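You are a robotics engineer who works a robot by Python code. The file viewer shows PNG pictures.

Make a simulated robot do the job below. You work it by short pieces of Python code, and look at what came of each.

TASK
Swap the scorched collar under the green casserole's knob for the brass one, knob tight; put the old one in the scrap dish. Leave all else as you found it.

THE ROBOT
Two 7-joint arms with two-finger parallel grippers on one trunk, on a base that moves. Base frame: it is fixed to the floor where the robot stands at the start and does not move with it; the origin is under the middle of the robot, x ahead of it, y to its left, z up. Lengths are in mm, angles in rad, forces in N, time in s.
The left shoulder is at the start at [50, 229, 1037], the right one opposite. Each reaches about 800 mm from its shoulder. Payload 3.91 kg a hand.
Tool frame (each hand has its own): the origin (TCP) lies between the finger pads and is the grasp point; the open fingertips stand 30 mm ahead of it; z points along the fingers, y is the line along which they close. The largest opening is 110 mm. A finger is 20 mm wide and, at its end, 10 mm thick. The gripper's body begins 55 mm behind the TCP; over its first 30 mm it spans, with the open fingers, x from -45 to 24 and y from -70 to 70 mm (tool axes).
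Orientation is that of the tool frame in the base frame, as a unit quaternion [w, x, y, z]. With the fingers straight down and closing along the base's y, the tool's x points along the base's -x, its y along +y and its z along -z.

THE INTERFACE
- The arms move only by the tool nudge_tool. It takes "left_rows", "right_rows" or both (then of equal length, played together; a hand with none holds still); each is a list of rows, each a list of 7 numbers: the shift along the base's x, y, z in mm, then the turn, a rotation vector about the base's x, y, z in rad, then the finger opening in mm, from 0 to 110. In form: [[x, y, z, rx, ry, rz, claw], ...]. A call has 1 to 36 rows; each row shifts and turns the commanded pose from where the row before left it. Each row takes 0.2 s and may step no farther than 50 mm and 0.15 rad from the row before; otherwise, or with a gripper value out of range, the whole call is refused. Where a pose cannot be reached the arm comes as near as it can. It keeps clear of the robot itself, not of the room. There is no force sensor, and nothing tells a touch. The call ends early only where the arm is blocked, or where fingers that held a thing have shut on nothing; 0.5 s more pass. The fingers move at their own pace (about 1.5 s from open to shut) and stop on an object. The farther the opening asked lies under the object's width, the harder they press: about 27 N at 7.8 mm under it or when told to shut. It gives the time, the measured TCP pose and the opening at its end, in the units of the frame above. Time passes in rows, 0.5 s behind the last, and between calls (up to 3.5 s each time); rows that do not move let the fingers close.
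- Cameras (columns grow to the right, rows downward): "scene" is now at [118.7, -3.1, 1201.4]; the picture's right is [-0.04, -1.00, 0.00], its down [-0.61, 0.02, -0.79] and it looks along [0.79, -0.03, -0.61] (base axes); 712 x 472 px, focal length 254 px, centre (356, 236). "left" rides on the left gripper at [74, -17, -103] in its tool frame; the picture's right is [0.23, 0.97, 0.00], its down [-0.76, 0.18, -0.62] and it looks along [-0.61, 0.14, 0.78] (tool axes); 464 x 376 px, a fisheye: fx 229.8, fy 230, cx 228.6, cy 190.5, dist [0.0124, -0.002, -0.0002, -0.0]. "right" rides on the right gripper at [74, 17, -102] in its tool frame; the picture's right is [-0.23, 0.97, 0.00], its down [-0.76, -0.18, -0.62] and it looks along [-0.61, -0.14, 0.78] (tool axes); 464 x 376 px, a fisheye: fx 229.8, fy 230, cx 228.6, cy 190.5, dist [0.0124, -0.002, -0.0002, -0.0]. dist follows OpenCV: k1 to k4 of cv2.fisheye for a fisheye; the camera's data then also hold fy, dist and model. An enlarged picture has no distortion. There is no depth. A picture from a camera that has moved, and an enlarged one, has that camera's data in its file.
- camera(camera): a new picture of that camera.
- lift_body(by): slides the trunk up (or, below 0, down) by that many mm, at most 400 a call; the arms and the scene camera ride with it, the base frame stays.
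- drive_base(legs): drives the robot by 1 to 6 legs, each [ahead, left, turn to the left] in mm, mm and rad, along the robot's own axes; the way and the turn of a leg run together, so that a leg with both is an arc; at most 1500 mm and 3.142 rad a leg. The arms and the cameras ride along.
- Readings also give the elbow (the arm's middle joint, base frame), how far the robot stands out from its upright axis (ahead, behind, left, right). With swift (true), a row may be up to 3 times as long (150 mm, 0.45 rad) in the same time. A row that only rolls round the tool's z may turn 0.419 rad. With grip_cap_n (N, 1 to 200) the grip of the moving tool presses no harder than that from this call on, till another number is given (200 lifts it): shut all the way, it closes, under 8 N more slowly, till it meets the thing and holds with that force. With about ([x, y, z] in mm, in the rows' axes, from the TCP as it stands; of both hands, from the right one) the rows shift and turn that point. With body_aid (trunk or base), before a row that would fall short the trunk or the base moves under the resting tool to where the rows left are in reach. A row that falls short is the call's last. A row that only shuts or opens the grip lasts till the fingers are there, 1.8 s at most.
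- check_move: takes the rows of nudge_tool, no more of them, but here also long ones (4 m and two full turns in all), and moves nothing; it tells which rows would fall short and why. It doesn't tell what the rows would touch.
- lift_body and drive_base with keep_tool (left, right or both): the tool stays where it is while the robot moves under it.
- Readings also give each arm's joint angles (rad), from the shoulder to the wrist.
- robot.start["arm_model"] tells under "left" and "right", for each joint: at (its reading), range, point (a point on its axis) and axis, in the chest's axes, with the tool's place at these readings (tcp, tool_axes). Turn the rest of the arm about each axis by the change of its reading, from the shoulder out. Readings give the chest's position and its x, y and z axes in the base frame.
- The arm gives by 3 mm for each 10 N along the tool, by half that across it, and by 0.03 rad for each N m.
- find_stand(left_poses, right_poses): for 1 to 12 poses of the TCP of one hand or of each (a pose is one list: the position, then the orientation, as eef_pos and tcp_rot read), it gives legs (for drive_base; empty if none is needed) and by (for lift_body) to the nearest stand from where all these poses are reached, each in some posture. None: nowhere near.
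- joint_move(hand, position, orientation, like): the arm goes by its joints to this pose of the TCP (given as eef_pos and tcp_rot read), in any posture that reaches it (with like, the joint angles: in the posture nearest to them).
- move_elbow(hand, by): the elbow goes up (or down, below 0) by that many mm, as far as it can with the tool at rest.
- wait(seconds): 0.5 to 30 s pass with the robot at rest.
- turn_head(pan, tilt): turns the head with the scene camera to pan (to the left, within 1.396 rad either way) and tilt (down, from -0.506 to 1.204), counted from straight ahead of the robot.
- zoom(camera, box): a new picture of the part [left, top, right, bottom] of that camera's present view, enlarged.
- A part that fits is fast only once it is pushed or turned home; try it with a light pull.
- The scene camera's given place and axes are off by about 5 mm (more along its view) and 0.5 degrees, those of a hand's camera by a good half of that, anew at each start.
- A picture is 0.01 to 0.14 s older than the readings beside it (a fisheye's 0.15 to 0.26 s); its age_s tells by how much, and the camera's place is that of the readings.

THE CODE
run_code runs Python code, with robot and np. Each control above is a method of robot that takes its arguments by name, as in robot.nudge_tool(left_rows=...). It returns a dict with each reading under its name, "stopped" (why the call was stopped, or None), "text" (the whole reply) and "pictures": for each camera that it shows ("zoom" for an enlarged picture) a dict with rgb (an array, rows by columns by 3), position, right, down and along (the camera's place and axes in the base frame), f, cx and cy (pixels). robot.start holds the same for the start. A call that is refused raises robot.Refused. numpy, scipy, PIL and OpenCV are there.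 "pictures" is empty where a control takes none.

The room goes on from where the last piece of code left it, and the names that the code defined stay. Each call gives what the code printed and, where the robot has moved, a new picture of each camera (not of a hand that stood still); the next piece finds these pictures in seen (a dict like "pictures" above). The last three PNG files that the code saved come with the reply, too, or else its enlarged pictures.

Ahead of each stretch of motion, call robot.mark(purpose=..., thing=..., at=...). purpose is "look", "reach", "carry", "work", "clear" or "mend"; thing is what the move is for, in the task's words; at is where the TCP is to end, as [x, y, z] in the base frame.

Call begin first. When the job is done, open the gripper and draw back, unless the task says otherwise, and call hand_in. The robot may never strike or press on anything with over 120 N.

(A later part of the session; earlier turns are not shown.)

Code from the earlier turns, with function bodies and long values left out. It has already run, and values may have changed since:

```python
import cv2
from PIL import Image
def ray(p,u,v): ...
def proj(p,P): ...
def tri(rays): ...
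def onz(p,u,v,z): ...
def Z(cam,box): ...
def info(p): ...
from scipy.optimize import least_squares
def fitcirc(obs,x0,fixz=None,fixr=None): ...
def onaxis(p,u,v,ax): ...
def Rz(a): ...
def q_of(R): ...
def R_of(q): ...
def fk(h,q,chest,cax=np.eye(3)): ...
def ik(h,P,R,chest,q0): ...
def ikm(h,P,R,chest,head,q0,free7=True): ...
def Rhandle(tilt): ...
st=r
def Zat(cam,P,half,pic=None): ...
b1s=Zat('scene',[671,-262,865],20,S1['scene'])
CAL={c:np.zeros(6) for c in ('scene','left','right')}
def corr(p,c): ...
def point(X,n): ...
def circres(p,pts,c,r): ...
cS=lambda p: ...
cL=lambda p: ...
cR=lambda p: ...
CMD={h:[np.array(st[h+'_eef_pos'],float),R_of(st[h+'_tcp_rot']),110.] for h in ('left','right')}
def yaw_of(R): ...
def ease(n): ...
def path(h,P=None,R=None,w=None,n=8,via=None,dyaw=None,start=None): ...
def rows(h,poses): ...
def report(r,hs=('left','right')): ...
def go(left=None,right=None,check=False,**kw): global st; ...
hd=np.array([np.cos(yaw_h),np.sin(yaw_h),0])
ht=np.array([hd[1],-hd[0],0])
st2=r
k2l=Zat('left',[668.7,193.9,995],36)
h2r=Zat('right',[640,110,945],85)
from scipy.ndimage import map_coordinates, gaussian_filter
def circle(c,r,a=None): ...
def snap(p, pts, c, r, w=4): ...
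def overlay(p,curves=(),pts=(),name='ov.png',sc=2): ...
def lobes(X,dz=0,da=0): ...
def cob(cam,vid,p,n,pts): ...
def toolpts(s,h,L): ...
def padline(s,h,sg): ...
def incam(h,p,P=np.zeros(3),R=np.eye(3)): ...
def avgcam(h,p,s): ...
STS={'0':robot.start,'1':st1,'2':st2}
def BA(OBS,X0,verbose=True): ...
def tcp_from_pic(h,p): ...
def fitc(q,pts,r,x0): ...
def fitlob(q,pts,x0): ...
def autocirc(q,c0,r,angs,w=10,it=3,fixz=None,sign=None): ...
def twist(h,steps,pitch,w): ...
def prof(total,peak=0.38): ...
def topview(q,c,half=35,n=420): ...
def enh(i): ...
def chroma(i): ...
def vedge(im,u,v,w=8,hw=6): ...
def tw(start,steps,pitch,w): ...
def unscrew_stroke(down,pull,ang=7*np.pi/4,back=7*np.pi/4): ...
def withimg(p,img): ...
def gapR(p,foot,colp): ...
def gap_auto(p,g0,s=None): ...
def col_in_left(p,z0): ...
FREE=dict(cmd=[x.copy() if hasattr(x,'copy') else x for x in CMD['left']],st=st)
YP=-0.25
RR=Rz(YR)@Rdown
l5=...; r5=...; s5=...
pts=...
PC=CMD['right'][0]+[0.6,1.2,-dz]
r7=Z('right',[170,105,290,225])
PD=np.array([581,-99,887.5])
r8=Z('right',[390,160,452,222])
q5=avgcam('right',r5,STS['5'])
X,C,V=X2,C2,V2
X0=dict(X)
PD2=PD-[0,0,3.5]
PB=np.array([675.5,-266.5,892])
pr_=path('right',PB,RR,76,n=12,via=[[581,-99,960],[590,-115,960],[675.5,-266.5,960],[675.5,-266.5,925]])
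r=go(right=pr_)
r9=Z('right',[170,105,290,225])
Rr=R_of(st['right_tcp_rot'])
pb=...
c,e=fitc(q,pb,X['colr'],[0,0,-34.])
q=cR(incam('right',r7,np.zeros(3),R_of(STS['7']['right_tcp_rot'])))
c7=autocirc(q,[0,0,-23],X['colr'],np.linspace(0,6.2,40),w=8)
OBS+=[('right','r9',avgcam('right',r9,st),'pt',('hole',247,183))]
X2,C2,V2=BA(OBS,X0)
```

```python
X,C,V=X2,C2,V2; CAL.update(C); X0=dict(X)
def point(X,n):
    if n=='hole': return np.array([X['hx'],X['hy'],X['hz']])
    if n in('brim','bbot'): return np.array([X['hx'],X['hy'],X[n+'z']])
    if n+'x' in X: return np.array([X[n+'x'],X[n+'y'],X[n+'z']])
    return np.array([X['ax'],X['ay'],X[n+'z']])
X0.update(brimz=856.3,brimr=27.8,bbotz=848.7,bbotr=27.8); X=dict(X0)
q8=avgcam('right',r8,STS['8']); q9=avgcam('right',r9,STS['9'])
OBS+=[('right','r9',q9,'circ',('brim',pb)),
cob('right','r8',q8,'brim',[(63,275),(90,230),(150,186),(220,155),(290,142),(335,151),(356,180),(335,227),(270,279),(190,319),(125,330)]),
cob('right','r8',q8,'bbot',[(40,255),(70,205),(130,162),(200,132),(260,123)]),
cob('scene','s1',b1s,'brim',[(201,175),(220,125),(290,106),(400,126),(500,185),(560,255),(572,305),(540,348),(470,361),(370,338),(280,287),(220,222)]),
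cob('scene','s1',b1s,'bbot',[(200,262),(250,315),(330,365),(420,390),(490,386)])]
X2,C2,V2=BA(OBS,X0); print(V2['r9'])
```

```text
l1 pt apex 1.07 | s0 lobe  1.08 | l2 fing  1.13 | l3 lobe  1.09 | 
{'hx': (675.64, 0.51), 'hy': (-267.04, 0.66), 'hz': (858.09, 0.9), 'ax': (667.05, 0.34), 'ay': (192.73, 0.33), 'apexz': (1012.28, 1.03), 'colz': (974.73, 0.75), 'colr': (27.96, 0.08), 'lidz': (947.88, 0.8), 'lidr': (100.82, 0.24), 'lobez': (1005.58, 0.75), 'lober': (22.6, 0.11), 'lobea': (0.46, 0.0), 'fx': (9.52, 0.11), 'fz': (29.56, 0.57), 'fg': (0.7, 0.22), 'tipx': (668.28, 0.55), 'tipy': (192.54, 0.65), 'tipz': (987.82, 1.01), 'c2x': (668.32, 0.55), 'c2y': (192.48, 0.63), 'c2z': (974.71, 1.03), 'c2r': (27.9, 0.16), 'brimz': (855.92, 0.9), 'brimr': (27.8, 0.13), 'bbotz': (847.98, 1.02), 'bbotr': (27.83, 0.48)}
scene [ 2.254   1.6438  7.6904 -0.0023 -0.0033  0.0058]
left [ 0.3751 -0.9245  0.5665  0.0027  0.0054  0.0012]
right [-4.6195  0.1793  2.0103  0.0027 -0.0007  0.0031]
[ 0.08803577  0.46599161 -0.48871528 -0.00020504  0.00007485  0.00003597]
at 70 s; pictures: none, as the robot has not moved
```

```python
X,C,V=X2,C2,V2; CAL.update(C); X0=dict(X)
PB2=PB+[0.5,1.0,-13.7]
robot.mark(purpose='reach',thing="the brass collar",at=PB2.tolist())
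r=go(right=path('right',PB2,RR,68,n=3)+[[PB2,RR,68],[PB2,RR,44]]); STS['10']=r
r10=Z('right',[170,105,290,225])
q=cR(incam('right',r10,np.zeros(3),RR)); c10=autocirc(q,[0,0,-23],X['colr'],np.linspace(0,6.2,40),w=10); print('brass held',c10[0],c10[2])
q=cR(incam('right',r7,np.zeros(3),RR)); c7=autocirc(q,[0,0,-23],X['colr'],np.linspace(0,6.2,40),w=8); print('old held',c7[0],c7[2])
```

```text
right [ 675.7 -266.2  880.9] err [-0.3 -0.7  2.6] rot err [ 0.001 -0.002  0.003] yaw -2.197 w 53.5 q [ 1.88  0.78 -2.16  1.53 -1.32  1.22 -0.51]
t 71.4 stopped None chest [231.8, 116.2, 1107.6]
brass held [ -1.39662823  -1.83585103 -22.25987469] 0.2669083419929227
old held [ -0.30905137  -0.28599068 -22.28993271] 0.1980506225040753
at 71 s; pictures: scene, right, 132_zoom.png
```

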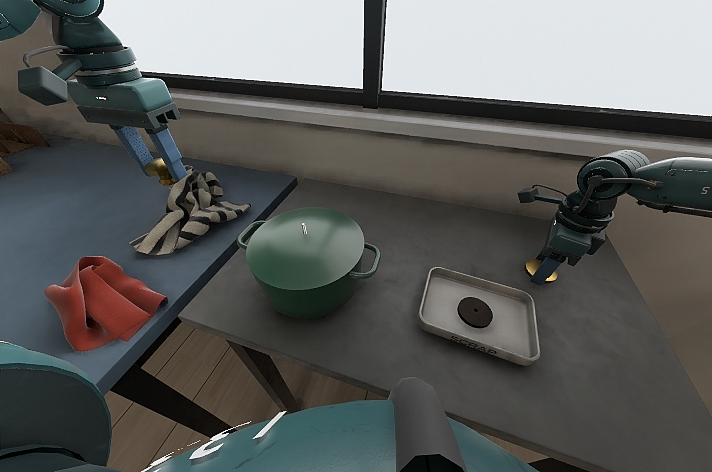

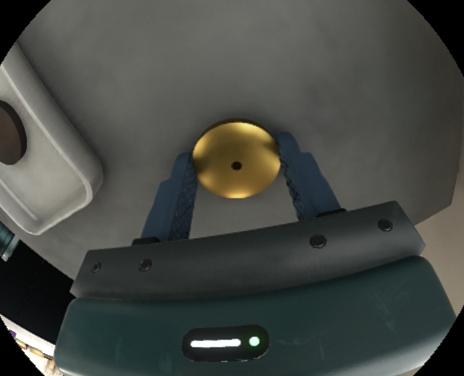

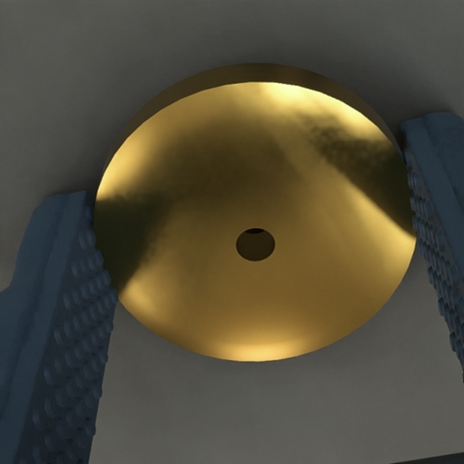

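```python
PS=PC+[1.1,1.3,27]
pr_=path('right',PS,RR,44,n=19,via=[PB2+[0,0,50],[674,-230,1040],[670,60,1060],PS+[0,0,40],PS+[0,0,15]])
print([(x[0]-[0,0,30]).round().tolist() for x in pr_]); 
c=robot.check_move(right_rows=rows('right',pr_)); print(c['text'], np.linalg.norm(np.array(rows('right',pr_))[:,:3],axis=1).round())
if np.linalg.norm(np.array(rows('right',pr_))[:,:3],axis=1).max()>49:
    pr_=path('right',PS,RR,44,n=23,via=[PB2+[0,0,50],[674,-230,1040],[670,60,1060],PS+[0,0,40],PS+[0,0,15]])
s10=Z('scene',[263,200,341,252]); l10=Z('left',[8,62,78,132])
if 'every row is in reach' in c['text']:
    robot.mark(purpose='carry',thing="the brass collar, onto the stud",at=PS.tolist())
    r=go(right=pr_); STS['11']=r
    r11=Z('right',[170,105,290,225]); s11=Z('scene',[263,200,341,252]); l11=Z('left',[8,62,78,132])
```

```text
[[676.0, -265.0, 858.0], [676.0, -262.0, 872.0], [676.0, -254.0, 890.0], [675.0, -239.0, 910.0], [675.0, -214.0, 932.0], [674.0, -178.0, 954.0], [673.0, -133.0, 974.0], [672.0, -81.0, 991.0], [672.0, -25.0, 1004.0], [671.0, 29.0, 1013.0], [670.0, 78.0, 1018.0], [670.0, 119.0, 1019.0], [670.0, 150.0, 1018.0], [669.0, 171.0, 1015.0], [669.0, 184.0, 1010.0], [669.0, 191.0, 1006.0], [669.0, 193.0, 1001.0], [669.0, 194.0, 998.0], [669.0, 194.0, 995.0]]
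every row is in reach [10. 14. 19. 26. 33. 42. 49. 55. 57. 55. 49. 41. 31. 21. 14.  8.  5.  4.
  3.]
right [ 670.4  195.2 1023.9] err [ 1.1  0.9 -0.8] rot err [0.    0.    0.003] yaw -2.197 w 53.5 q [ 2.05 -0.32 -1.84  1.05 -0.96  1.46  0.12]
t 76.3 stopped None chest [232.2, 115.9, 1107.2]
at 76 s; pictures: scene, right, 138_zoom.png, 139_zoom.png, 140_zoom.png
```

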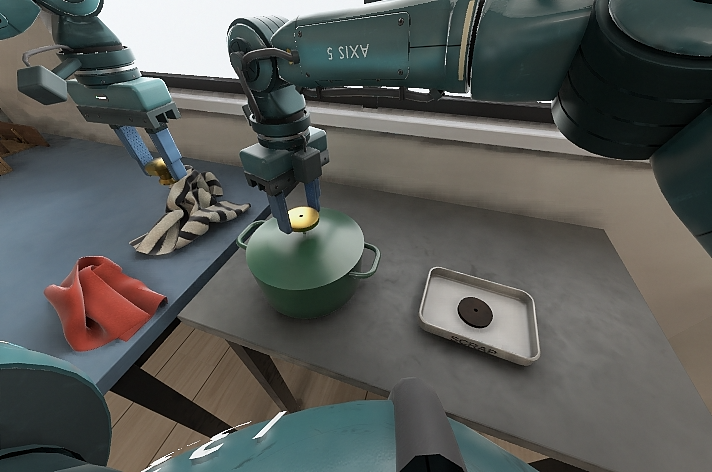

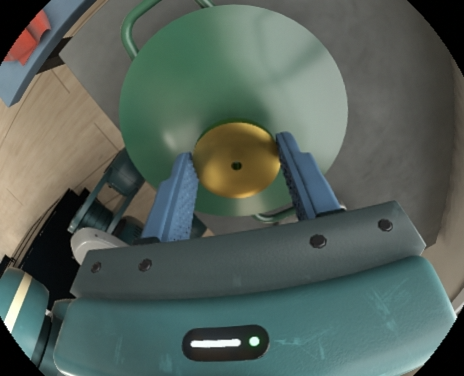

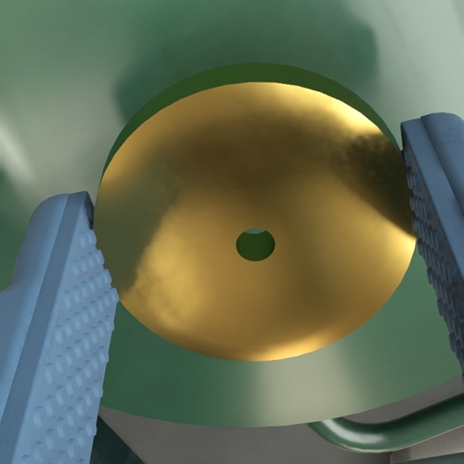

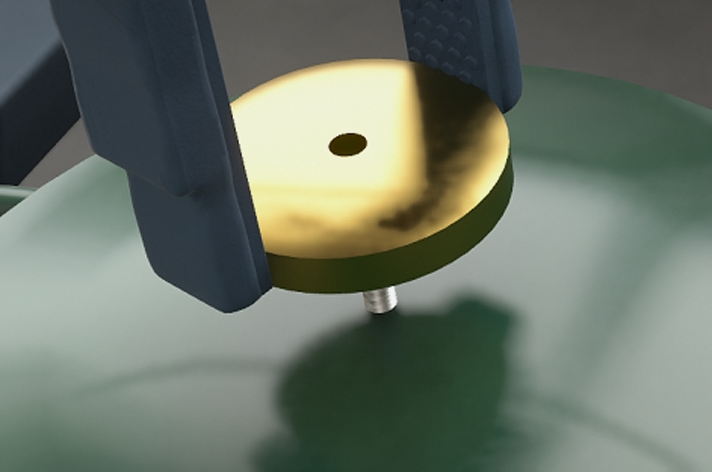

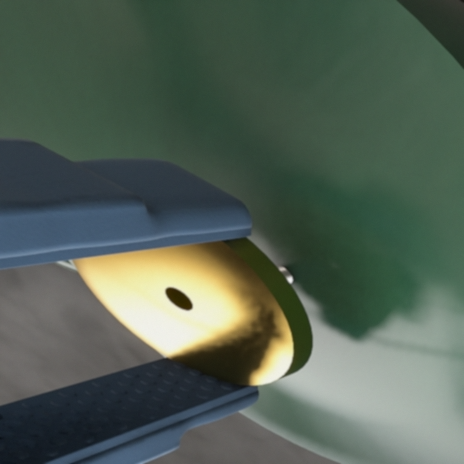

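```python
def shift(a,b,box,m=8):
    x0,y0,x1,y1=box; f=lambda i:cv2.resize(cv2.cvtColor(np.ascontiguousarray(i),cv2.COLOR_RGB2GRAY),None,fx=5,fy=5,interpolation=cv2.INTER_CUBIC)
    R=cv2.matchTemplate(f(b['rgb'][y0-m:y1+m,x0-m:x1+m]),f(a['rgb'][y0:y1,x0:x1]),cv2.TM_CCOEFF_NORMED); _,v,_,l=cv2.minMaxLoc(R); return np.array(l)/5-m,round(v,2)
print('scene stud base',shift(s10,s11,(355,300,410,316)),'lid',shift(s10,s11,(10,150,70,230)),shift(s10,s11,(560,55,700,130)))
print('left lid',shift(l10,l11,(400,9,455,70)),shift(l10,l11,(280,260,300,276)))
def blob(p,u,v,rad,dark=False,thr=None):
    g=p['rgb'].astype(float).min(2) if not dark else p['rgb'].astype(float).mean(2)
    sub=g[int(v)-rad:int(v)+rad+1,int(u)-rad:int(u)+rad+1]; t=thr or (sub.max()+sub.min())/2
    m=((sub<t) if dark else (sub>t)).astype(np.uint8); n,lab,stt,cen=cv2.connectedComponentsWithStats(m); k=lab[rad,rad]
    return cen[k]+[int(u)-rad,int(v)-rad],stt[k]
print(blob(s11,348,144,26,True,110),blob(l11,179,298,20,True,110),blob(s10,364,217,16,thr=235),blob(l10,229,285,10,thr=225))
Image.fromarray(np.hstack([cv2.resize(s10['rgb'][190:330,310:450],None,fx=5,fy=5,interpolation=cv2.INTER_CUBIC),cv2.resize(l10['rgb'][210:350,190:330],None,fx=5,fy=5,interpolation=cv2.INTER_CUBIC)])).save('a.png')
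qs=cS(s11); ql=cL(avgcam('left',l11,st))
print('old hover',tri([ray(qs,349,154),ray(ql,188,292)]))
print('hole',tri([ray(qs,348,144.3),ray(ql,179,298.7)]))
print('tip',tri([ray(qs,364,217),ray(ql,229,285)]))
```

```text
scene stud base (array([-2.2, -1. ]), 0.91) lid (array([-2. , -1.4]), 1.0) (array([-1.4, -1.4]), 0.81)
left lid (array([-0.2, -2. ]), 1.0) (array([ 0. , -1.6]), 0.85)
(array([347.55830904, 144.26530612]), array([  7,  15,  38,  23, 686], dtype=int32)) (array([178.63343109, 298.32844575]), array([  7,  10,  26,  22, 341], dtype=int32)) (array([366.50241546, 218.96618357]), array([  9,  12,  20,  13, 207], dtype=int32)) (array([229.05208333, 286.65625   ]), array([ 4,  6, 14, 12, 96], dtype=int32))
old hover (array([ 667.89438418,  193.34736017, 1002.48528891]), [0.2197134968219349, 0.2197134968218233])
hole (array([ 668.68547576,  192.89095607, 1004.97375224]), [0.6132784589520338, 0.6132784589520944])
tip (array([668.079036  , 192.67418456, 988.29303661]), [0.18539267307640925, 0.18539267307621046])
at 76 s; pictures: a.png
```

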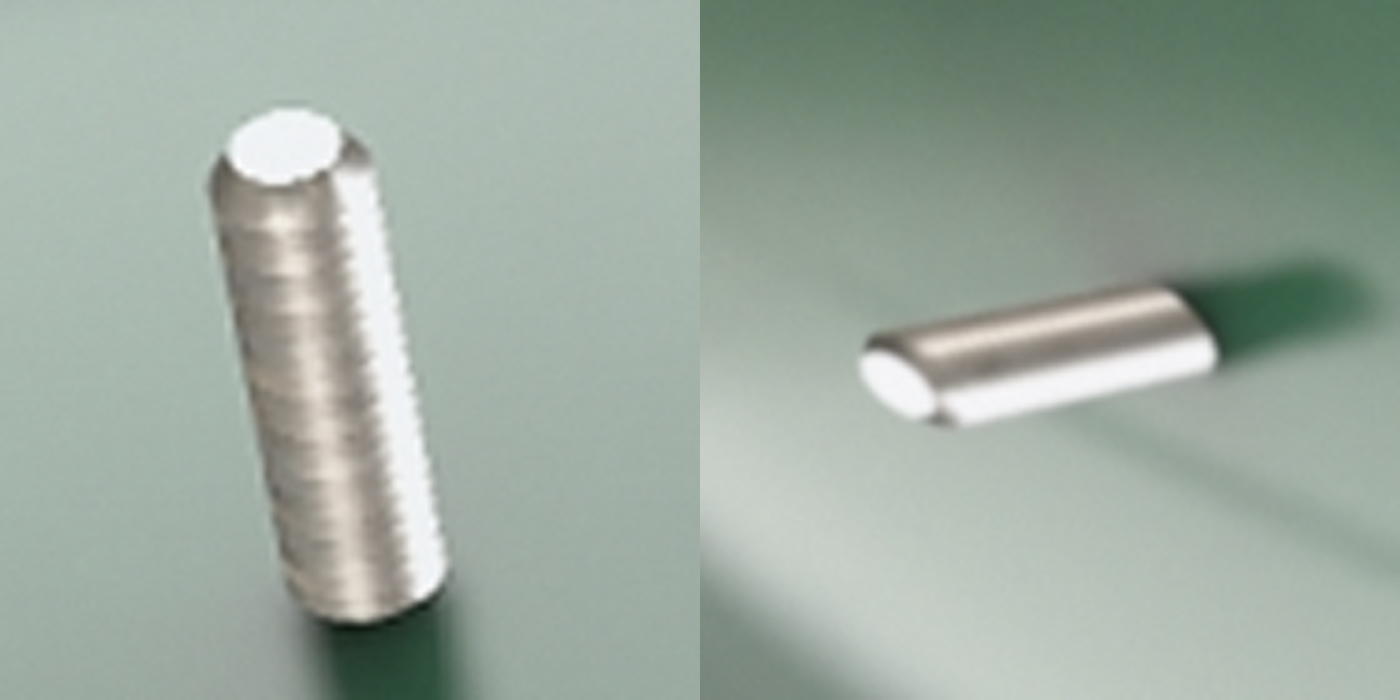

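```python
PS2=PS+[-0.6,-0.35,-11]
robot.mark(purpose='carry',thing="the brass collar, onto the stud",at=(PS+[-0.6,-0.35,-28]).tolist())
r=go(right=[[PS+[-0.6,-0.35,-dz],RR,44] for dz in (2,5,8,11)]); STS['12']=r
r12=Z('right',[170,105,290,225]); s12=Z('scene',[263,200,341,252]); l12=Z('left',[8,62,78,132])
```

```text
right [ 669.9  193.7 1014.1] err [ 1.2 -0.3  0.4] rot err [ 0.001 -0.002  0.003] yaw -2.197 w 52.5 q [ 2.04 -0.32 -1.85  1.07 -0.97  1.44  0.13]
t 77.9 stopped None chest [232.4, 115.9, 1107.2]
at 78 s; pictures: scene, right, 143_zoom.png, 144_zoom.png, 145_zoom.png
```

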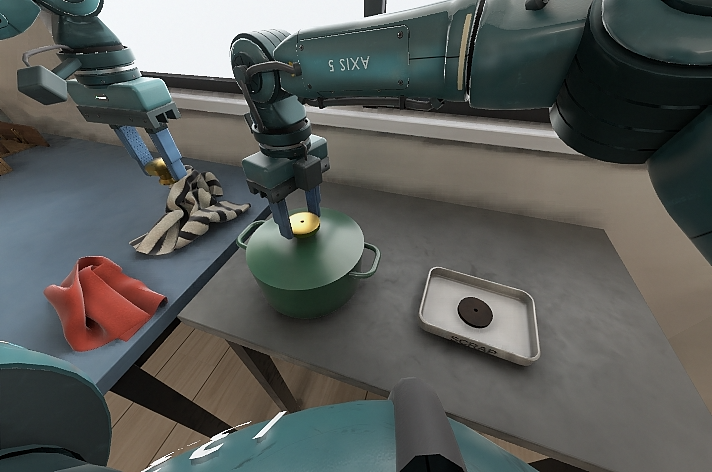

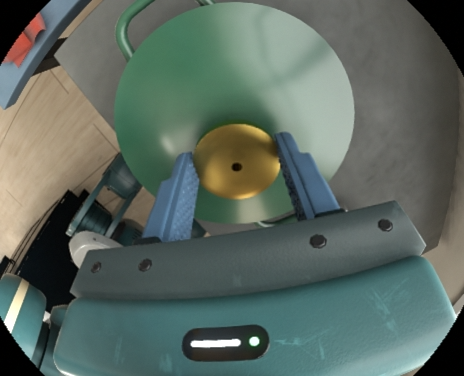

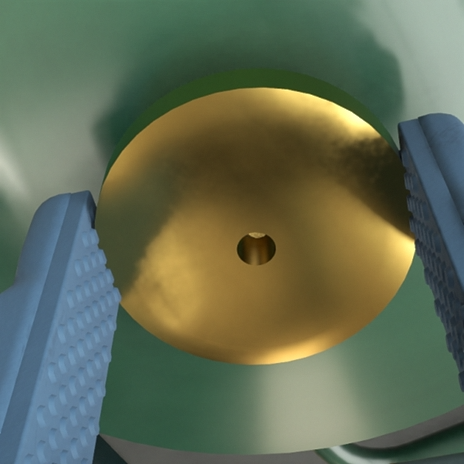

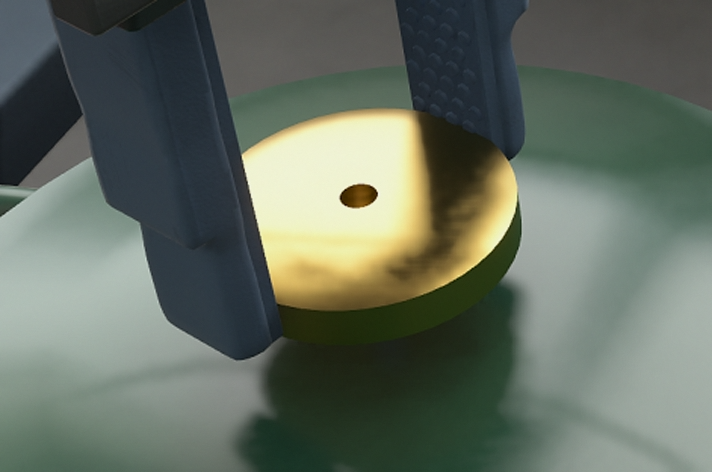

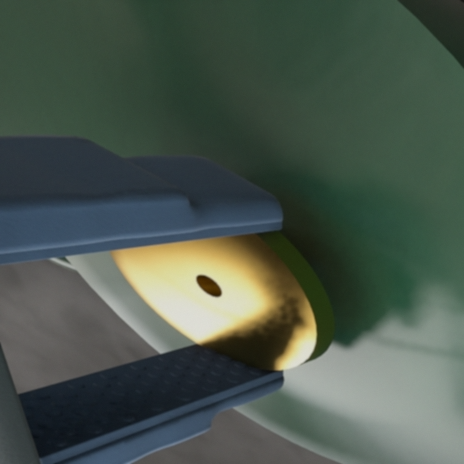

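```python
H,e=tri([ray(qs,359,195.5),ray(ql,209,286)]); print(H,e)
dz=H[2]-977.3; print(dz)
PS3=PS2+[0.3,0.3,-dz]
robot.mark(purpose='carry',thing="the brass collar, onto the stud",at=PS3.tolist())
r=go(right=path('right',PS3,RR,44,n=5)); STS['13']=r
r13=Z('right',[170,105,290,225]); s13=Z('scene',[263,200,341,252]); l13=Z('left',[8,62,78,132])
```

```text
[667.24351721 192.50929074 994.16228326] [0.31368794819513096, 0.3136879481951698]
16.862283258541424
right [668.5 193.6 997.3] err [-0.5 -0.7  0.4] rot err [ 0.001 -0.002  0.003] yaw -2.197 w 52.5 q [ 2.02 -0.31 -1.87  1.1  -0.99  1.41  0.14]
t 79.4 stopped None chest [232.1, 115.8, 1107.2]
at 79 s; pictures: scene, right, 148_zoom.png, 149_zoom.png, 150_zoom.png
```

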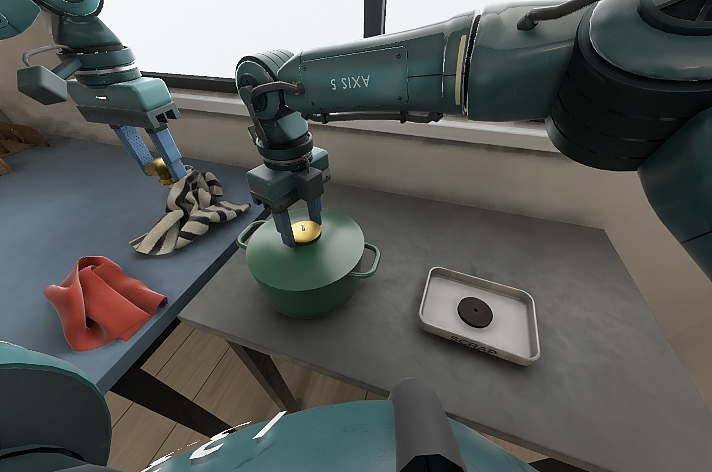

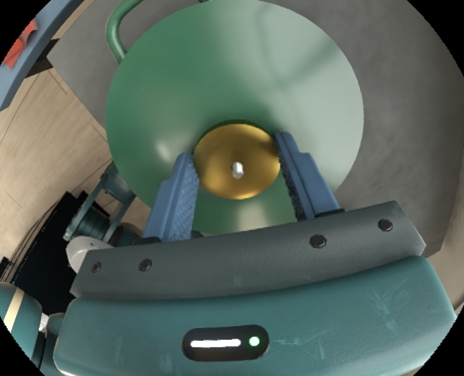

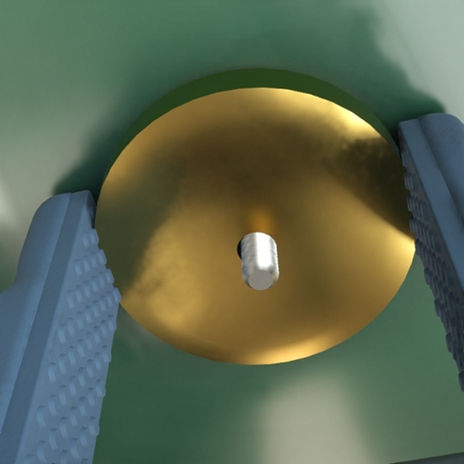

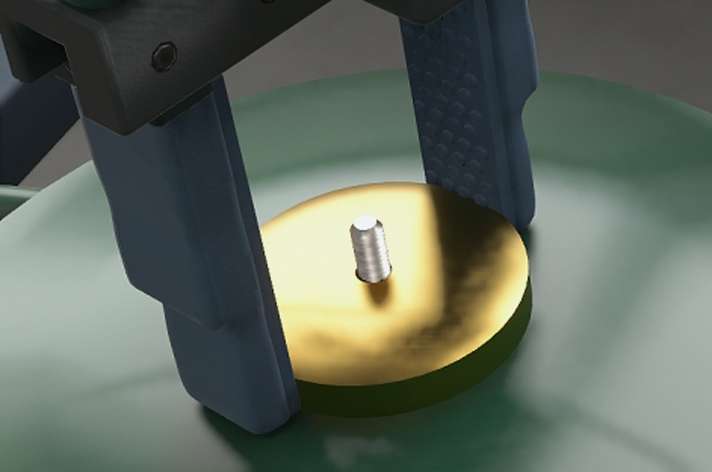

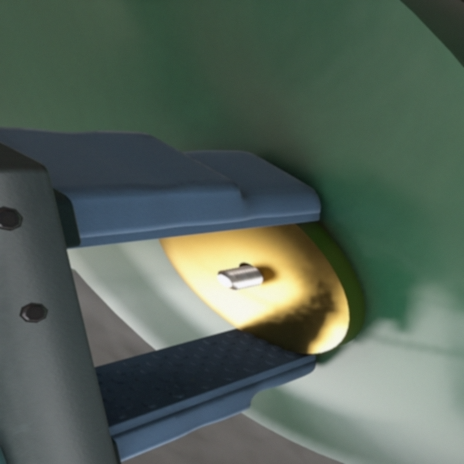

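```python
A2=np.array([667.3,191.8,0])
RT=Rhandle(1.1); PT=A2-108*hd+[0,0,983]
L=[[PS3-[0,0,0.5],RR,44],[PS3-[0,0,0.5],RR,72]]
L+=path('right',PT,RT,72,n=13,via=[PS3+[0,0,35],PS3-40*hd+[0,0,35],PT+[0,0,25]],start=L[-1])
for x in L[10:]: x[2]=30
print([(x[0]+x[1]@[-9.5,0,29.6]-A2).round().tolist() for x in L])
PKH=np.array([667.0,191.2,1030.5]); RK=FREE['cmd'][1]
pl=[list(CMD['left'])]*7+path('left',PKH,None,25,n=19,via=[[690,290,1085],PKH+[0,0,55],PKH+[0,0,25]],dyaw=yaw_of(RK)-YP)
pr_=L+[L[-1]]*(len(pl)-len(L))
print(np.abs(np.array(rows('right',pr_))[:,3:6]).sum(1).max())
c=robot.check_move(left_rows=rows('left',pl),right_rows=rows('right',pr_)); print(c['text'])
ims=[topview(cL(avgcam('left',k2l,st2)),[667,192.7,975.5]),topview(cR(avgcam('right',h2r,st2)),[667,192.7,975.5]),topview(cR(q5),[668.3,192.5,975.5])]
def chroma2(i):
    g=gaussian_filter(i.astype(float),(3,3,0)); rr=g[...,0]/(g[...,2]+1); m=(g.max(2)<110)&(g[...,0]>g[...,1]); return np.repeat(np.clip(128+(rr/np.median(rr[m])-1)*1100,0,255)[...,None],3,2)
Image.fromarray(np.vstack([np.hstack(ims),np.hstack([chroma2(i) for i in ims])]).astype(np.uint8)).save('a.png')
```

```text
[[-4.0, -5.0, 967.0], [-4.0, -5.0, 967.0], [-3.0, -4.0, 973.0], [-3.0, -5.0, 979.0], [-3.0, -7.0, 985.0], [-5.0, -13.0, 989.0], [-7.0, -21.0, 991.0], [-10.0, -31.0, 991.0], [-14.0, -43.0, 989.0], [-19.0, -56.0, 985.0], [-22.0, -67.0, 980.0], [-25.0, -75.0, 975.0], [-27.0, -80.0, 969.0], [-28.0, -82.0, 965.0], [-28.0, -81.0, 961.0]]
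0.16867636412527773
every row is in reach
at 79 s; pictures: scene, a.png
```

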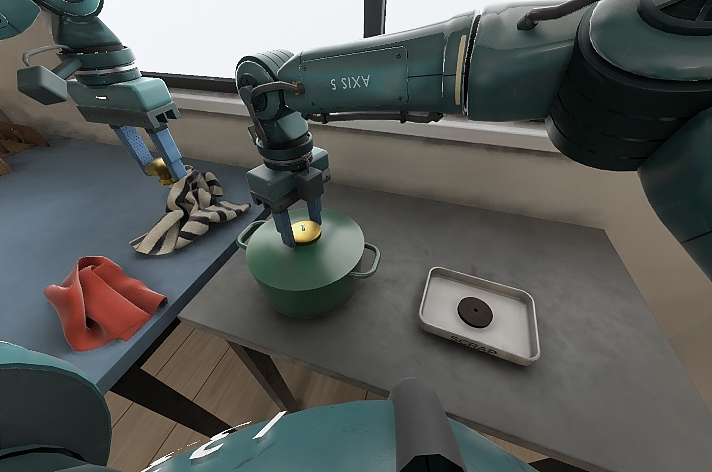

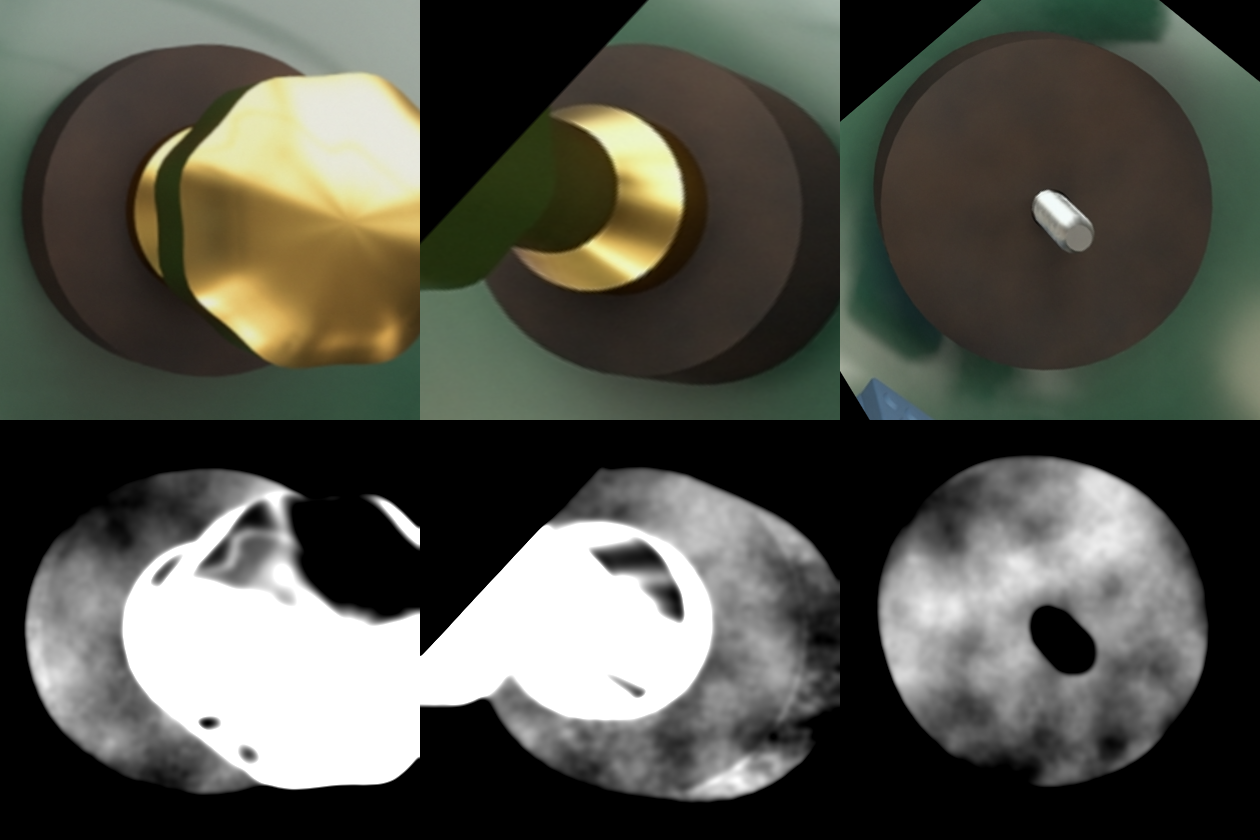

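```python
robot.mark(purpose='carry',thing="the casserole's knob, back onto the stud (right hand lets go of the brass collar)",at=PKH.tolist())
r=go(pl,pr_); STS['14']=r
pr14=robot.camera(camera='right')['pictures']['right']
r14=Zat('right',[667.3,191.8,990],42,pr14); s14=Z('scene',[263,195,341,247]); l14=Z('left',[175,94,279,198])
```

```text
left [ 667.9  191.8 1033.4] err [0.9 0.6 2.9] rot err [ 0.     0.    -0.002] yaw 1.636 w 42.4 q [-0.73  2.52  0.91  1.92  2.17 -1.3   2.82]
right [632.3  89.1 982.9] err [ 0.1 -0.6 -0.1] rot err [ 0.003 -0.     0.001] yaw -1.902 w 30.4 q [ 1.73  0.63 -1.88  2.06 -1.43  0.22 -0.14]
t 85.1 stopped None chest [231.2, 116.6, 1108.5]
at 85 s; pictures: scene, right, left, 156_zoom.png, 157_zoom.png, 158_zoom.png
```

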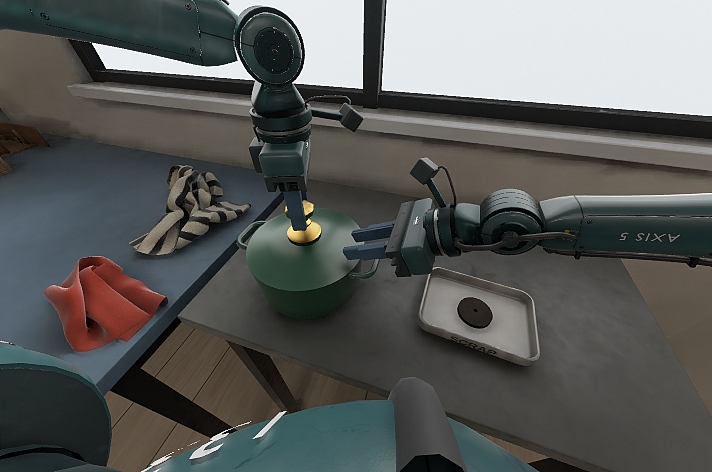

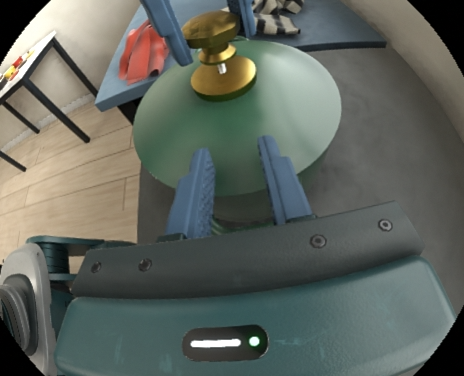

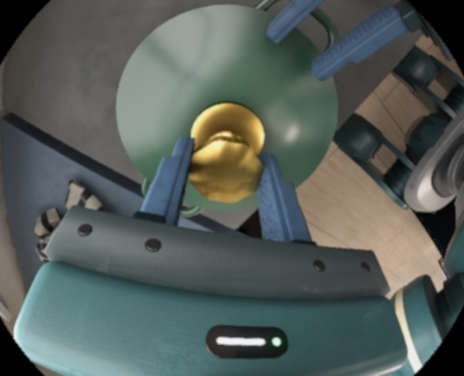

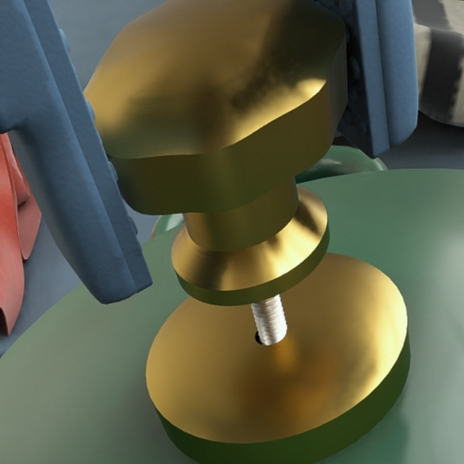

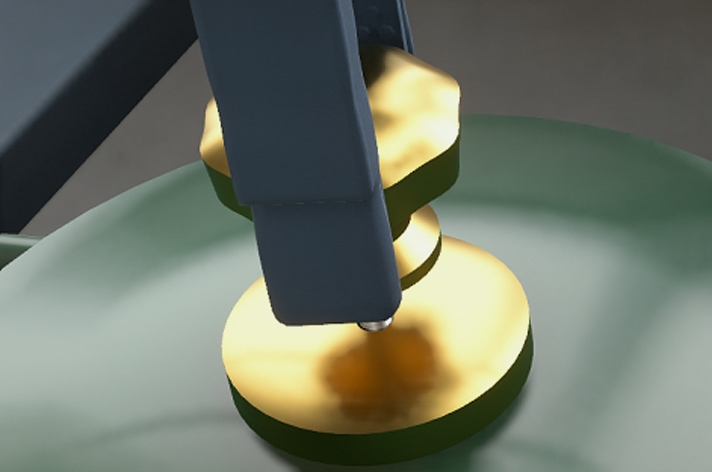

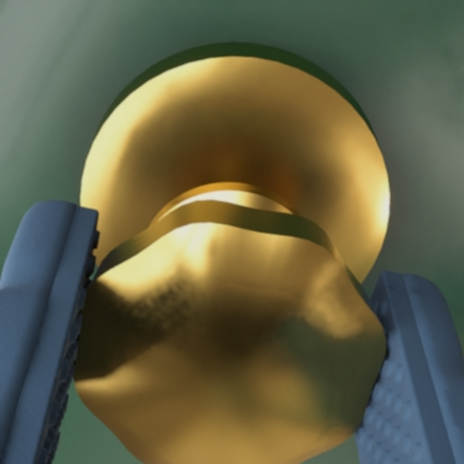

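```python
qr=cR(avgcam('right',r14,st)); qs=cS(s14)
cr=autocirc(qr,[667.3,191.8,974.7],27.8,np.radians(251)+np.linspace(-2.0,2.0,30),w=10,fixz=974.7); cs_=autocirc(qs,[667.3,191.8,974.7],27.8,np.radians(195)+np.linspace(-2.0,2.0,30),w=10,fixz=974.7)
print('collar R',cr[0],cr[2],'S',cs_[0],cs_[2])
qs2=dict(qs); qs2['position']=qs['position']+cr[0]-cs_[0]
fr=snap(qr,[(172,255),(180,275),(200,287),(230,291),(265,283),(300,263),(322,238),(328,215),(318,197)],[667.5,192,998],14.85,3)
fs=snap(qs2,[(403,277),(420,264),(434,249),(440,233),(436,215)],[667.5,192,998],14.85,3)
s=least_squares(lambda x:np.r_[circres(qr,fr,x[:3],x[3])*190,circres(qs2,fs,x[:3],x[3])*420],[667.5,192,998,14.85]); print('foot',s.x.round(2),np.std(s.fun)); F=s.x
# stud silhouettes
def linefit(obs):
    def res(x):
        out=[]
        for q,pp in obs:
            for (u,v),sg in pp:
                o,d=ray(q,u,v); n=np.array([-d[1],d[0]])/np.hypot(d[0],d[1]); out.append((o[:2]-x[:2])@n-sg*x[2])
        return out
    return least_squares(res,[667,192,3]).x
def hedge(im,u,v,w=4):
    return vedge(np.transpose(im,(1,0,2)),v,u,w,1)
er=[((hedge(r14['rgb'],u,v),v),sg) for u,v,sg in [(253,312,1),(257,325,1),(281,303,-1),(285,320,-1)]]; print(er)
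Sx=linefit([(qr,er),(qs2,[((360.5,325),1),((392.5,321),-1)])]); print('stud',Sx.round(2))
overlay(qr,[circle(F[:3],F[3]),circle([Sx[0],Sx[1],977],3),circle(cr[0],27.8)],name='a.png'); overlay(qs2,[circle(F[:3],F[3]),circle([Sx[0],Sx[1],977],3,np.linspace(0,6.28,16)),circle(cr[0],27.8),circle(F[:3]+[0,0,25.7],22.6,0.45+np.arange(8)*np.pi/4)],name='b.png')
```

```text
collar R [666.49556487 191.96658129 974.7       ] 0.6090719936803277 S [666.34508029 192.33423028 974.7       ] 0.12594512566963426
foot [667.19 192.86 996.38  15.07] 0.1591374945246636
[((252.11, 312), 1), ((255.77, 325), 1), ((281.09, 303), -1), ((285.16, 320), -1)]
stud [667.14 191.93   2.99]
at 85 s; pictures: a.png, b.png
```

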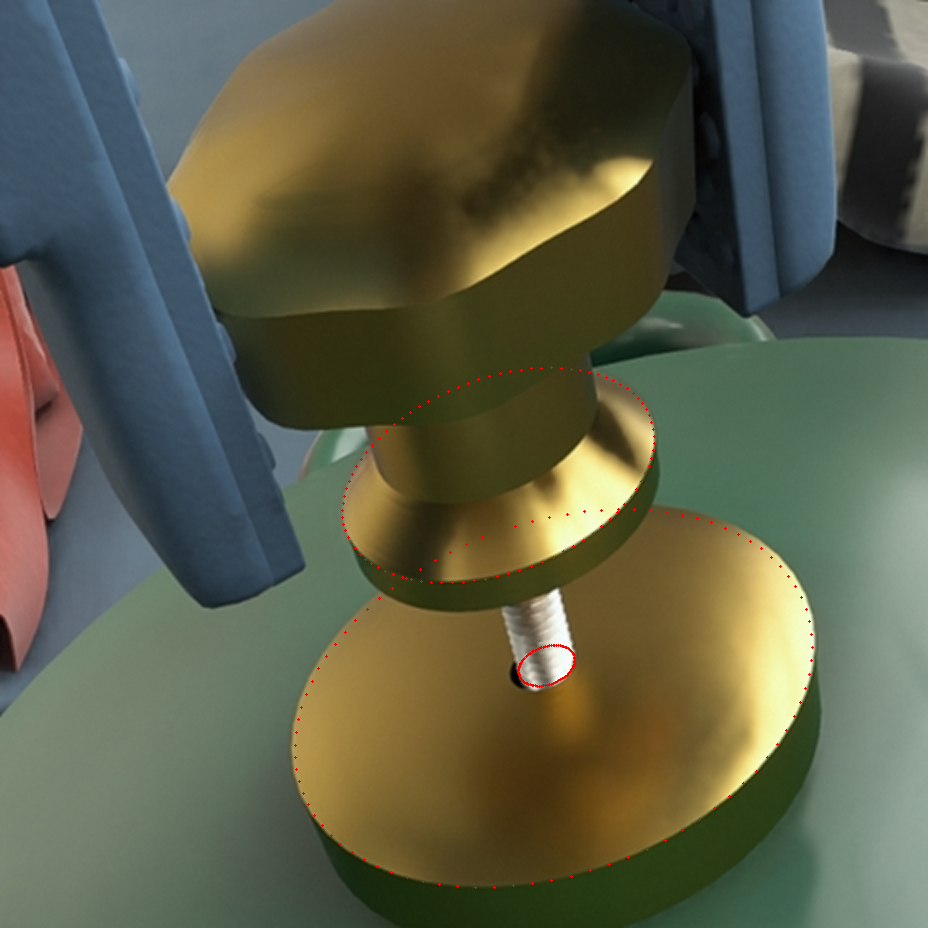

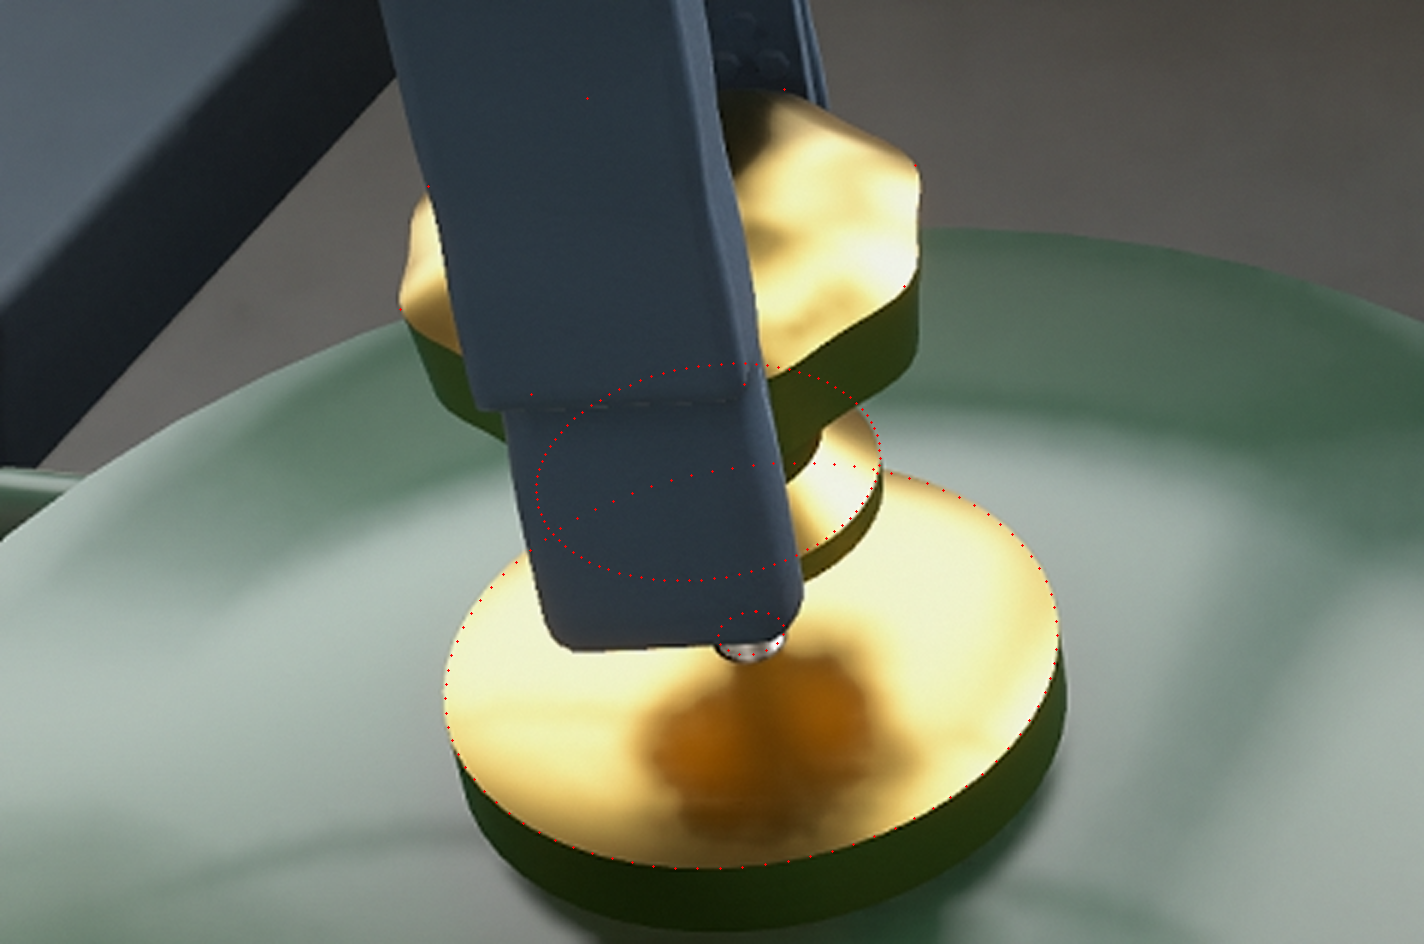

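```python
robot.mark(purpose='carry',thing="the casserole's knob, onto the stud",at=(PKH+[0,-0.9,-14]).tolist())
r=go([[PKH+[0,-0.9,-dz],RK,25] for dz in (1.5,4,7,10)]); report(r,['right']); STS['15']=r
r15=Zat('right',[667.3,191.8,990],42,pr14); s15=Z('scene',[263,195,341,247])
def footfit(p,z0,name=None):
    q=cR(avgcam('right',p,st)); az=np.radians(251)
    c=autocirc(q,[666.6,192,974.7],27.9,az+np.linspace(-1.9,1.9,30),w=12,fixz=974.7)
    best=None
    for z in np.arange(z0-3,z0+3.1,1.0):
        pts=snap(q,[tuple(x) for x in proj(q,circle([c[0][0]+0.4,c[0][1],z],15.05,az+np.linspace(-1.7,1.7,25)))],[c[0][0],c[0][1],z],15.05,w=4)
        s=least_squares(lambda x:circres(q,pts,np.r_[c[0][:2]+x[0]*ht[:2],x[1]],15.05)*190,[0.4,z],loss='soft_l1',f_scale=0.1)
        if best is None or s.cost<best.cost: best=s
    F=np.r_[c[0][:2]+best.x[0]*ht[:2],best.x[1]]
    if name: overlay(q,[circle(F,15.05),circle(c[0],27.9)],name=name)
    return c[0].round(2),best.x.round(2),round(best.cost,2)
print(footfit(r14,996.4),footfit(r15,986.4,'a.png'))
```

```text
left [ 667.5  191.1 1022.3] err [0.5 0.8 1.8] rot err [ 0.001 -0.001 -0.004] yaw 1.634 w 42.4 q [-0.75  2.52  0.9   1.92  2.15 -1.27  2.83]
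t 86.4 stopped None chest [231.2, 116.5, 1108.5]
right [632.3  89.  983. ] err [ 0.1 -0.7  0. ] rot err [ 0.001 -0.    -0.001] yaw -1.903 w 30.4 q [ 1.73  0.63 -1.88  2.06 -1.43  0.22 -0.14]
t 86.4 stopped None chest [231.2, 116.5, 1108.5]
(array([666.59, 191.96, 974.7 ]), array([  0.54, 997.13]), np.float64(0.04)) (array([666.57, 191.89, 974.7 ]), array([  1.21, 986.28]), np.float64(0.2))
at 86 s; pictures: scene, left, a.png
```

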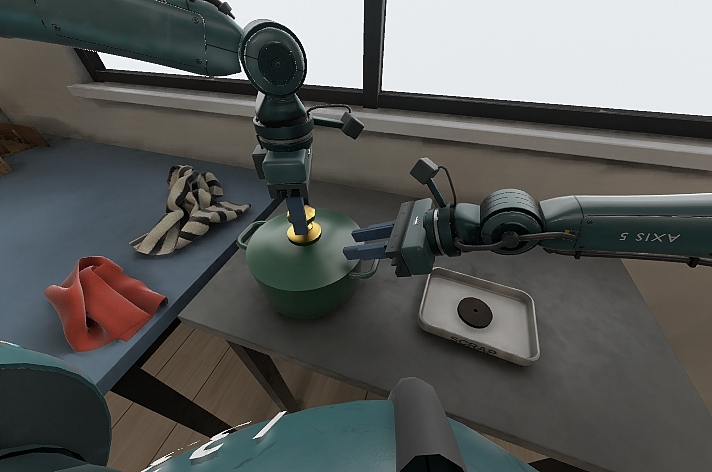

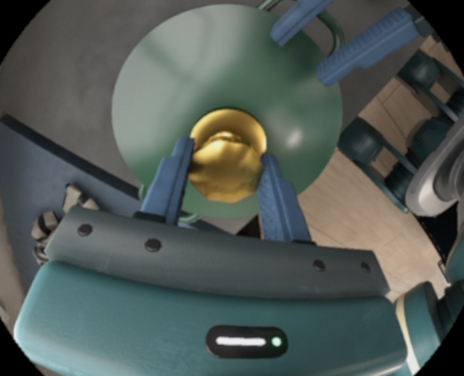

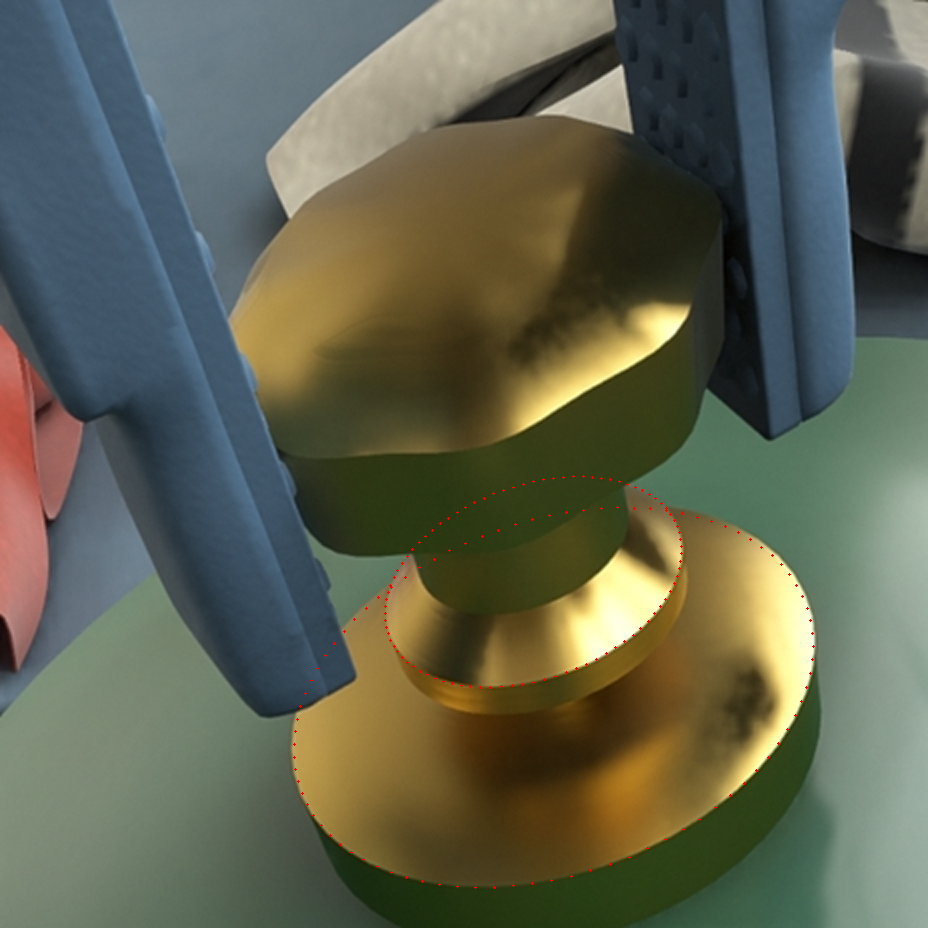

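```python
p,R,w=CMD['left']
L=[[p+[-0.2,0,-2.3],R,25],[p+[-0.3,0.1,-4.6],R,25]]
robot.mark(purpose='work',thing="screw the casserole's knob on",at=(p+[-0.3,0.1,-5.5]).tolist())
r=go(L); print(footfit(Zat('right',[667.3,191.8,990],42,pr14),983.5))
r=go(tw(CMD['left'],prof(-7*np.pi/4,0.36),1.0,25)); TIN=7*np.pi/4
r16=Zat('right',[667.3,191.8,990],42,pr14); s16=Z('scene',[263,200,341,252]); l16=Z('left',[175,104,279,208])
print(footfit(r16,982.6))
```

```text
left [ 666.   190.6 1021. ] err [-0.7  0.2  5.1] rot err [ 0.001 -0.001 -0.004] yaw 1.634 w 42.4 q [-0.75  2.52  0.89  1.93  2.15 -1.27  2.83]
t 87.0 stopped None chest [230.8, 116.8, 1108.6]
(array([666.17, 192.68, 974.7 ]), array([  0.62, 984.22]), np.float64(0.04))
left [ 667.9  191.7 1019.9] err [1.2 1.3 4.9] rot err [-0.001 -0.002  0.005] yaw 2.428 w 42.4 q [-0.99  2.41  1.2   1.93  1.98 -1.46 -2.55]
t 90.8 stopped None chest [232.3, 116.3, 1106.9]
(array([666.5 , 192.03, 974.7 ]), array([  0.62, 983.13]), np.float64(0.33))
at 91 s; pictures: scene, left, 167_zoom.png, 168_zoom.png, 169_zoom.png
```

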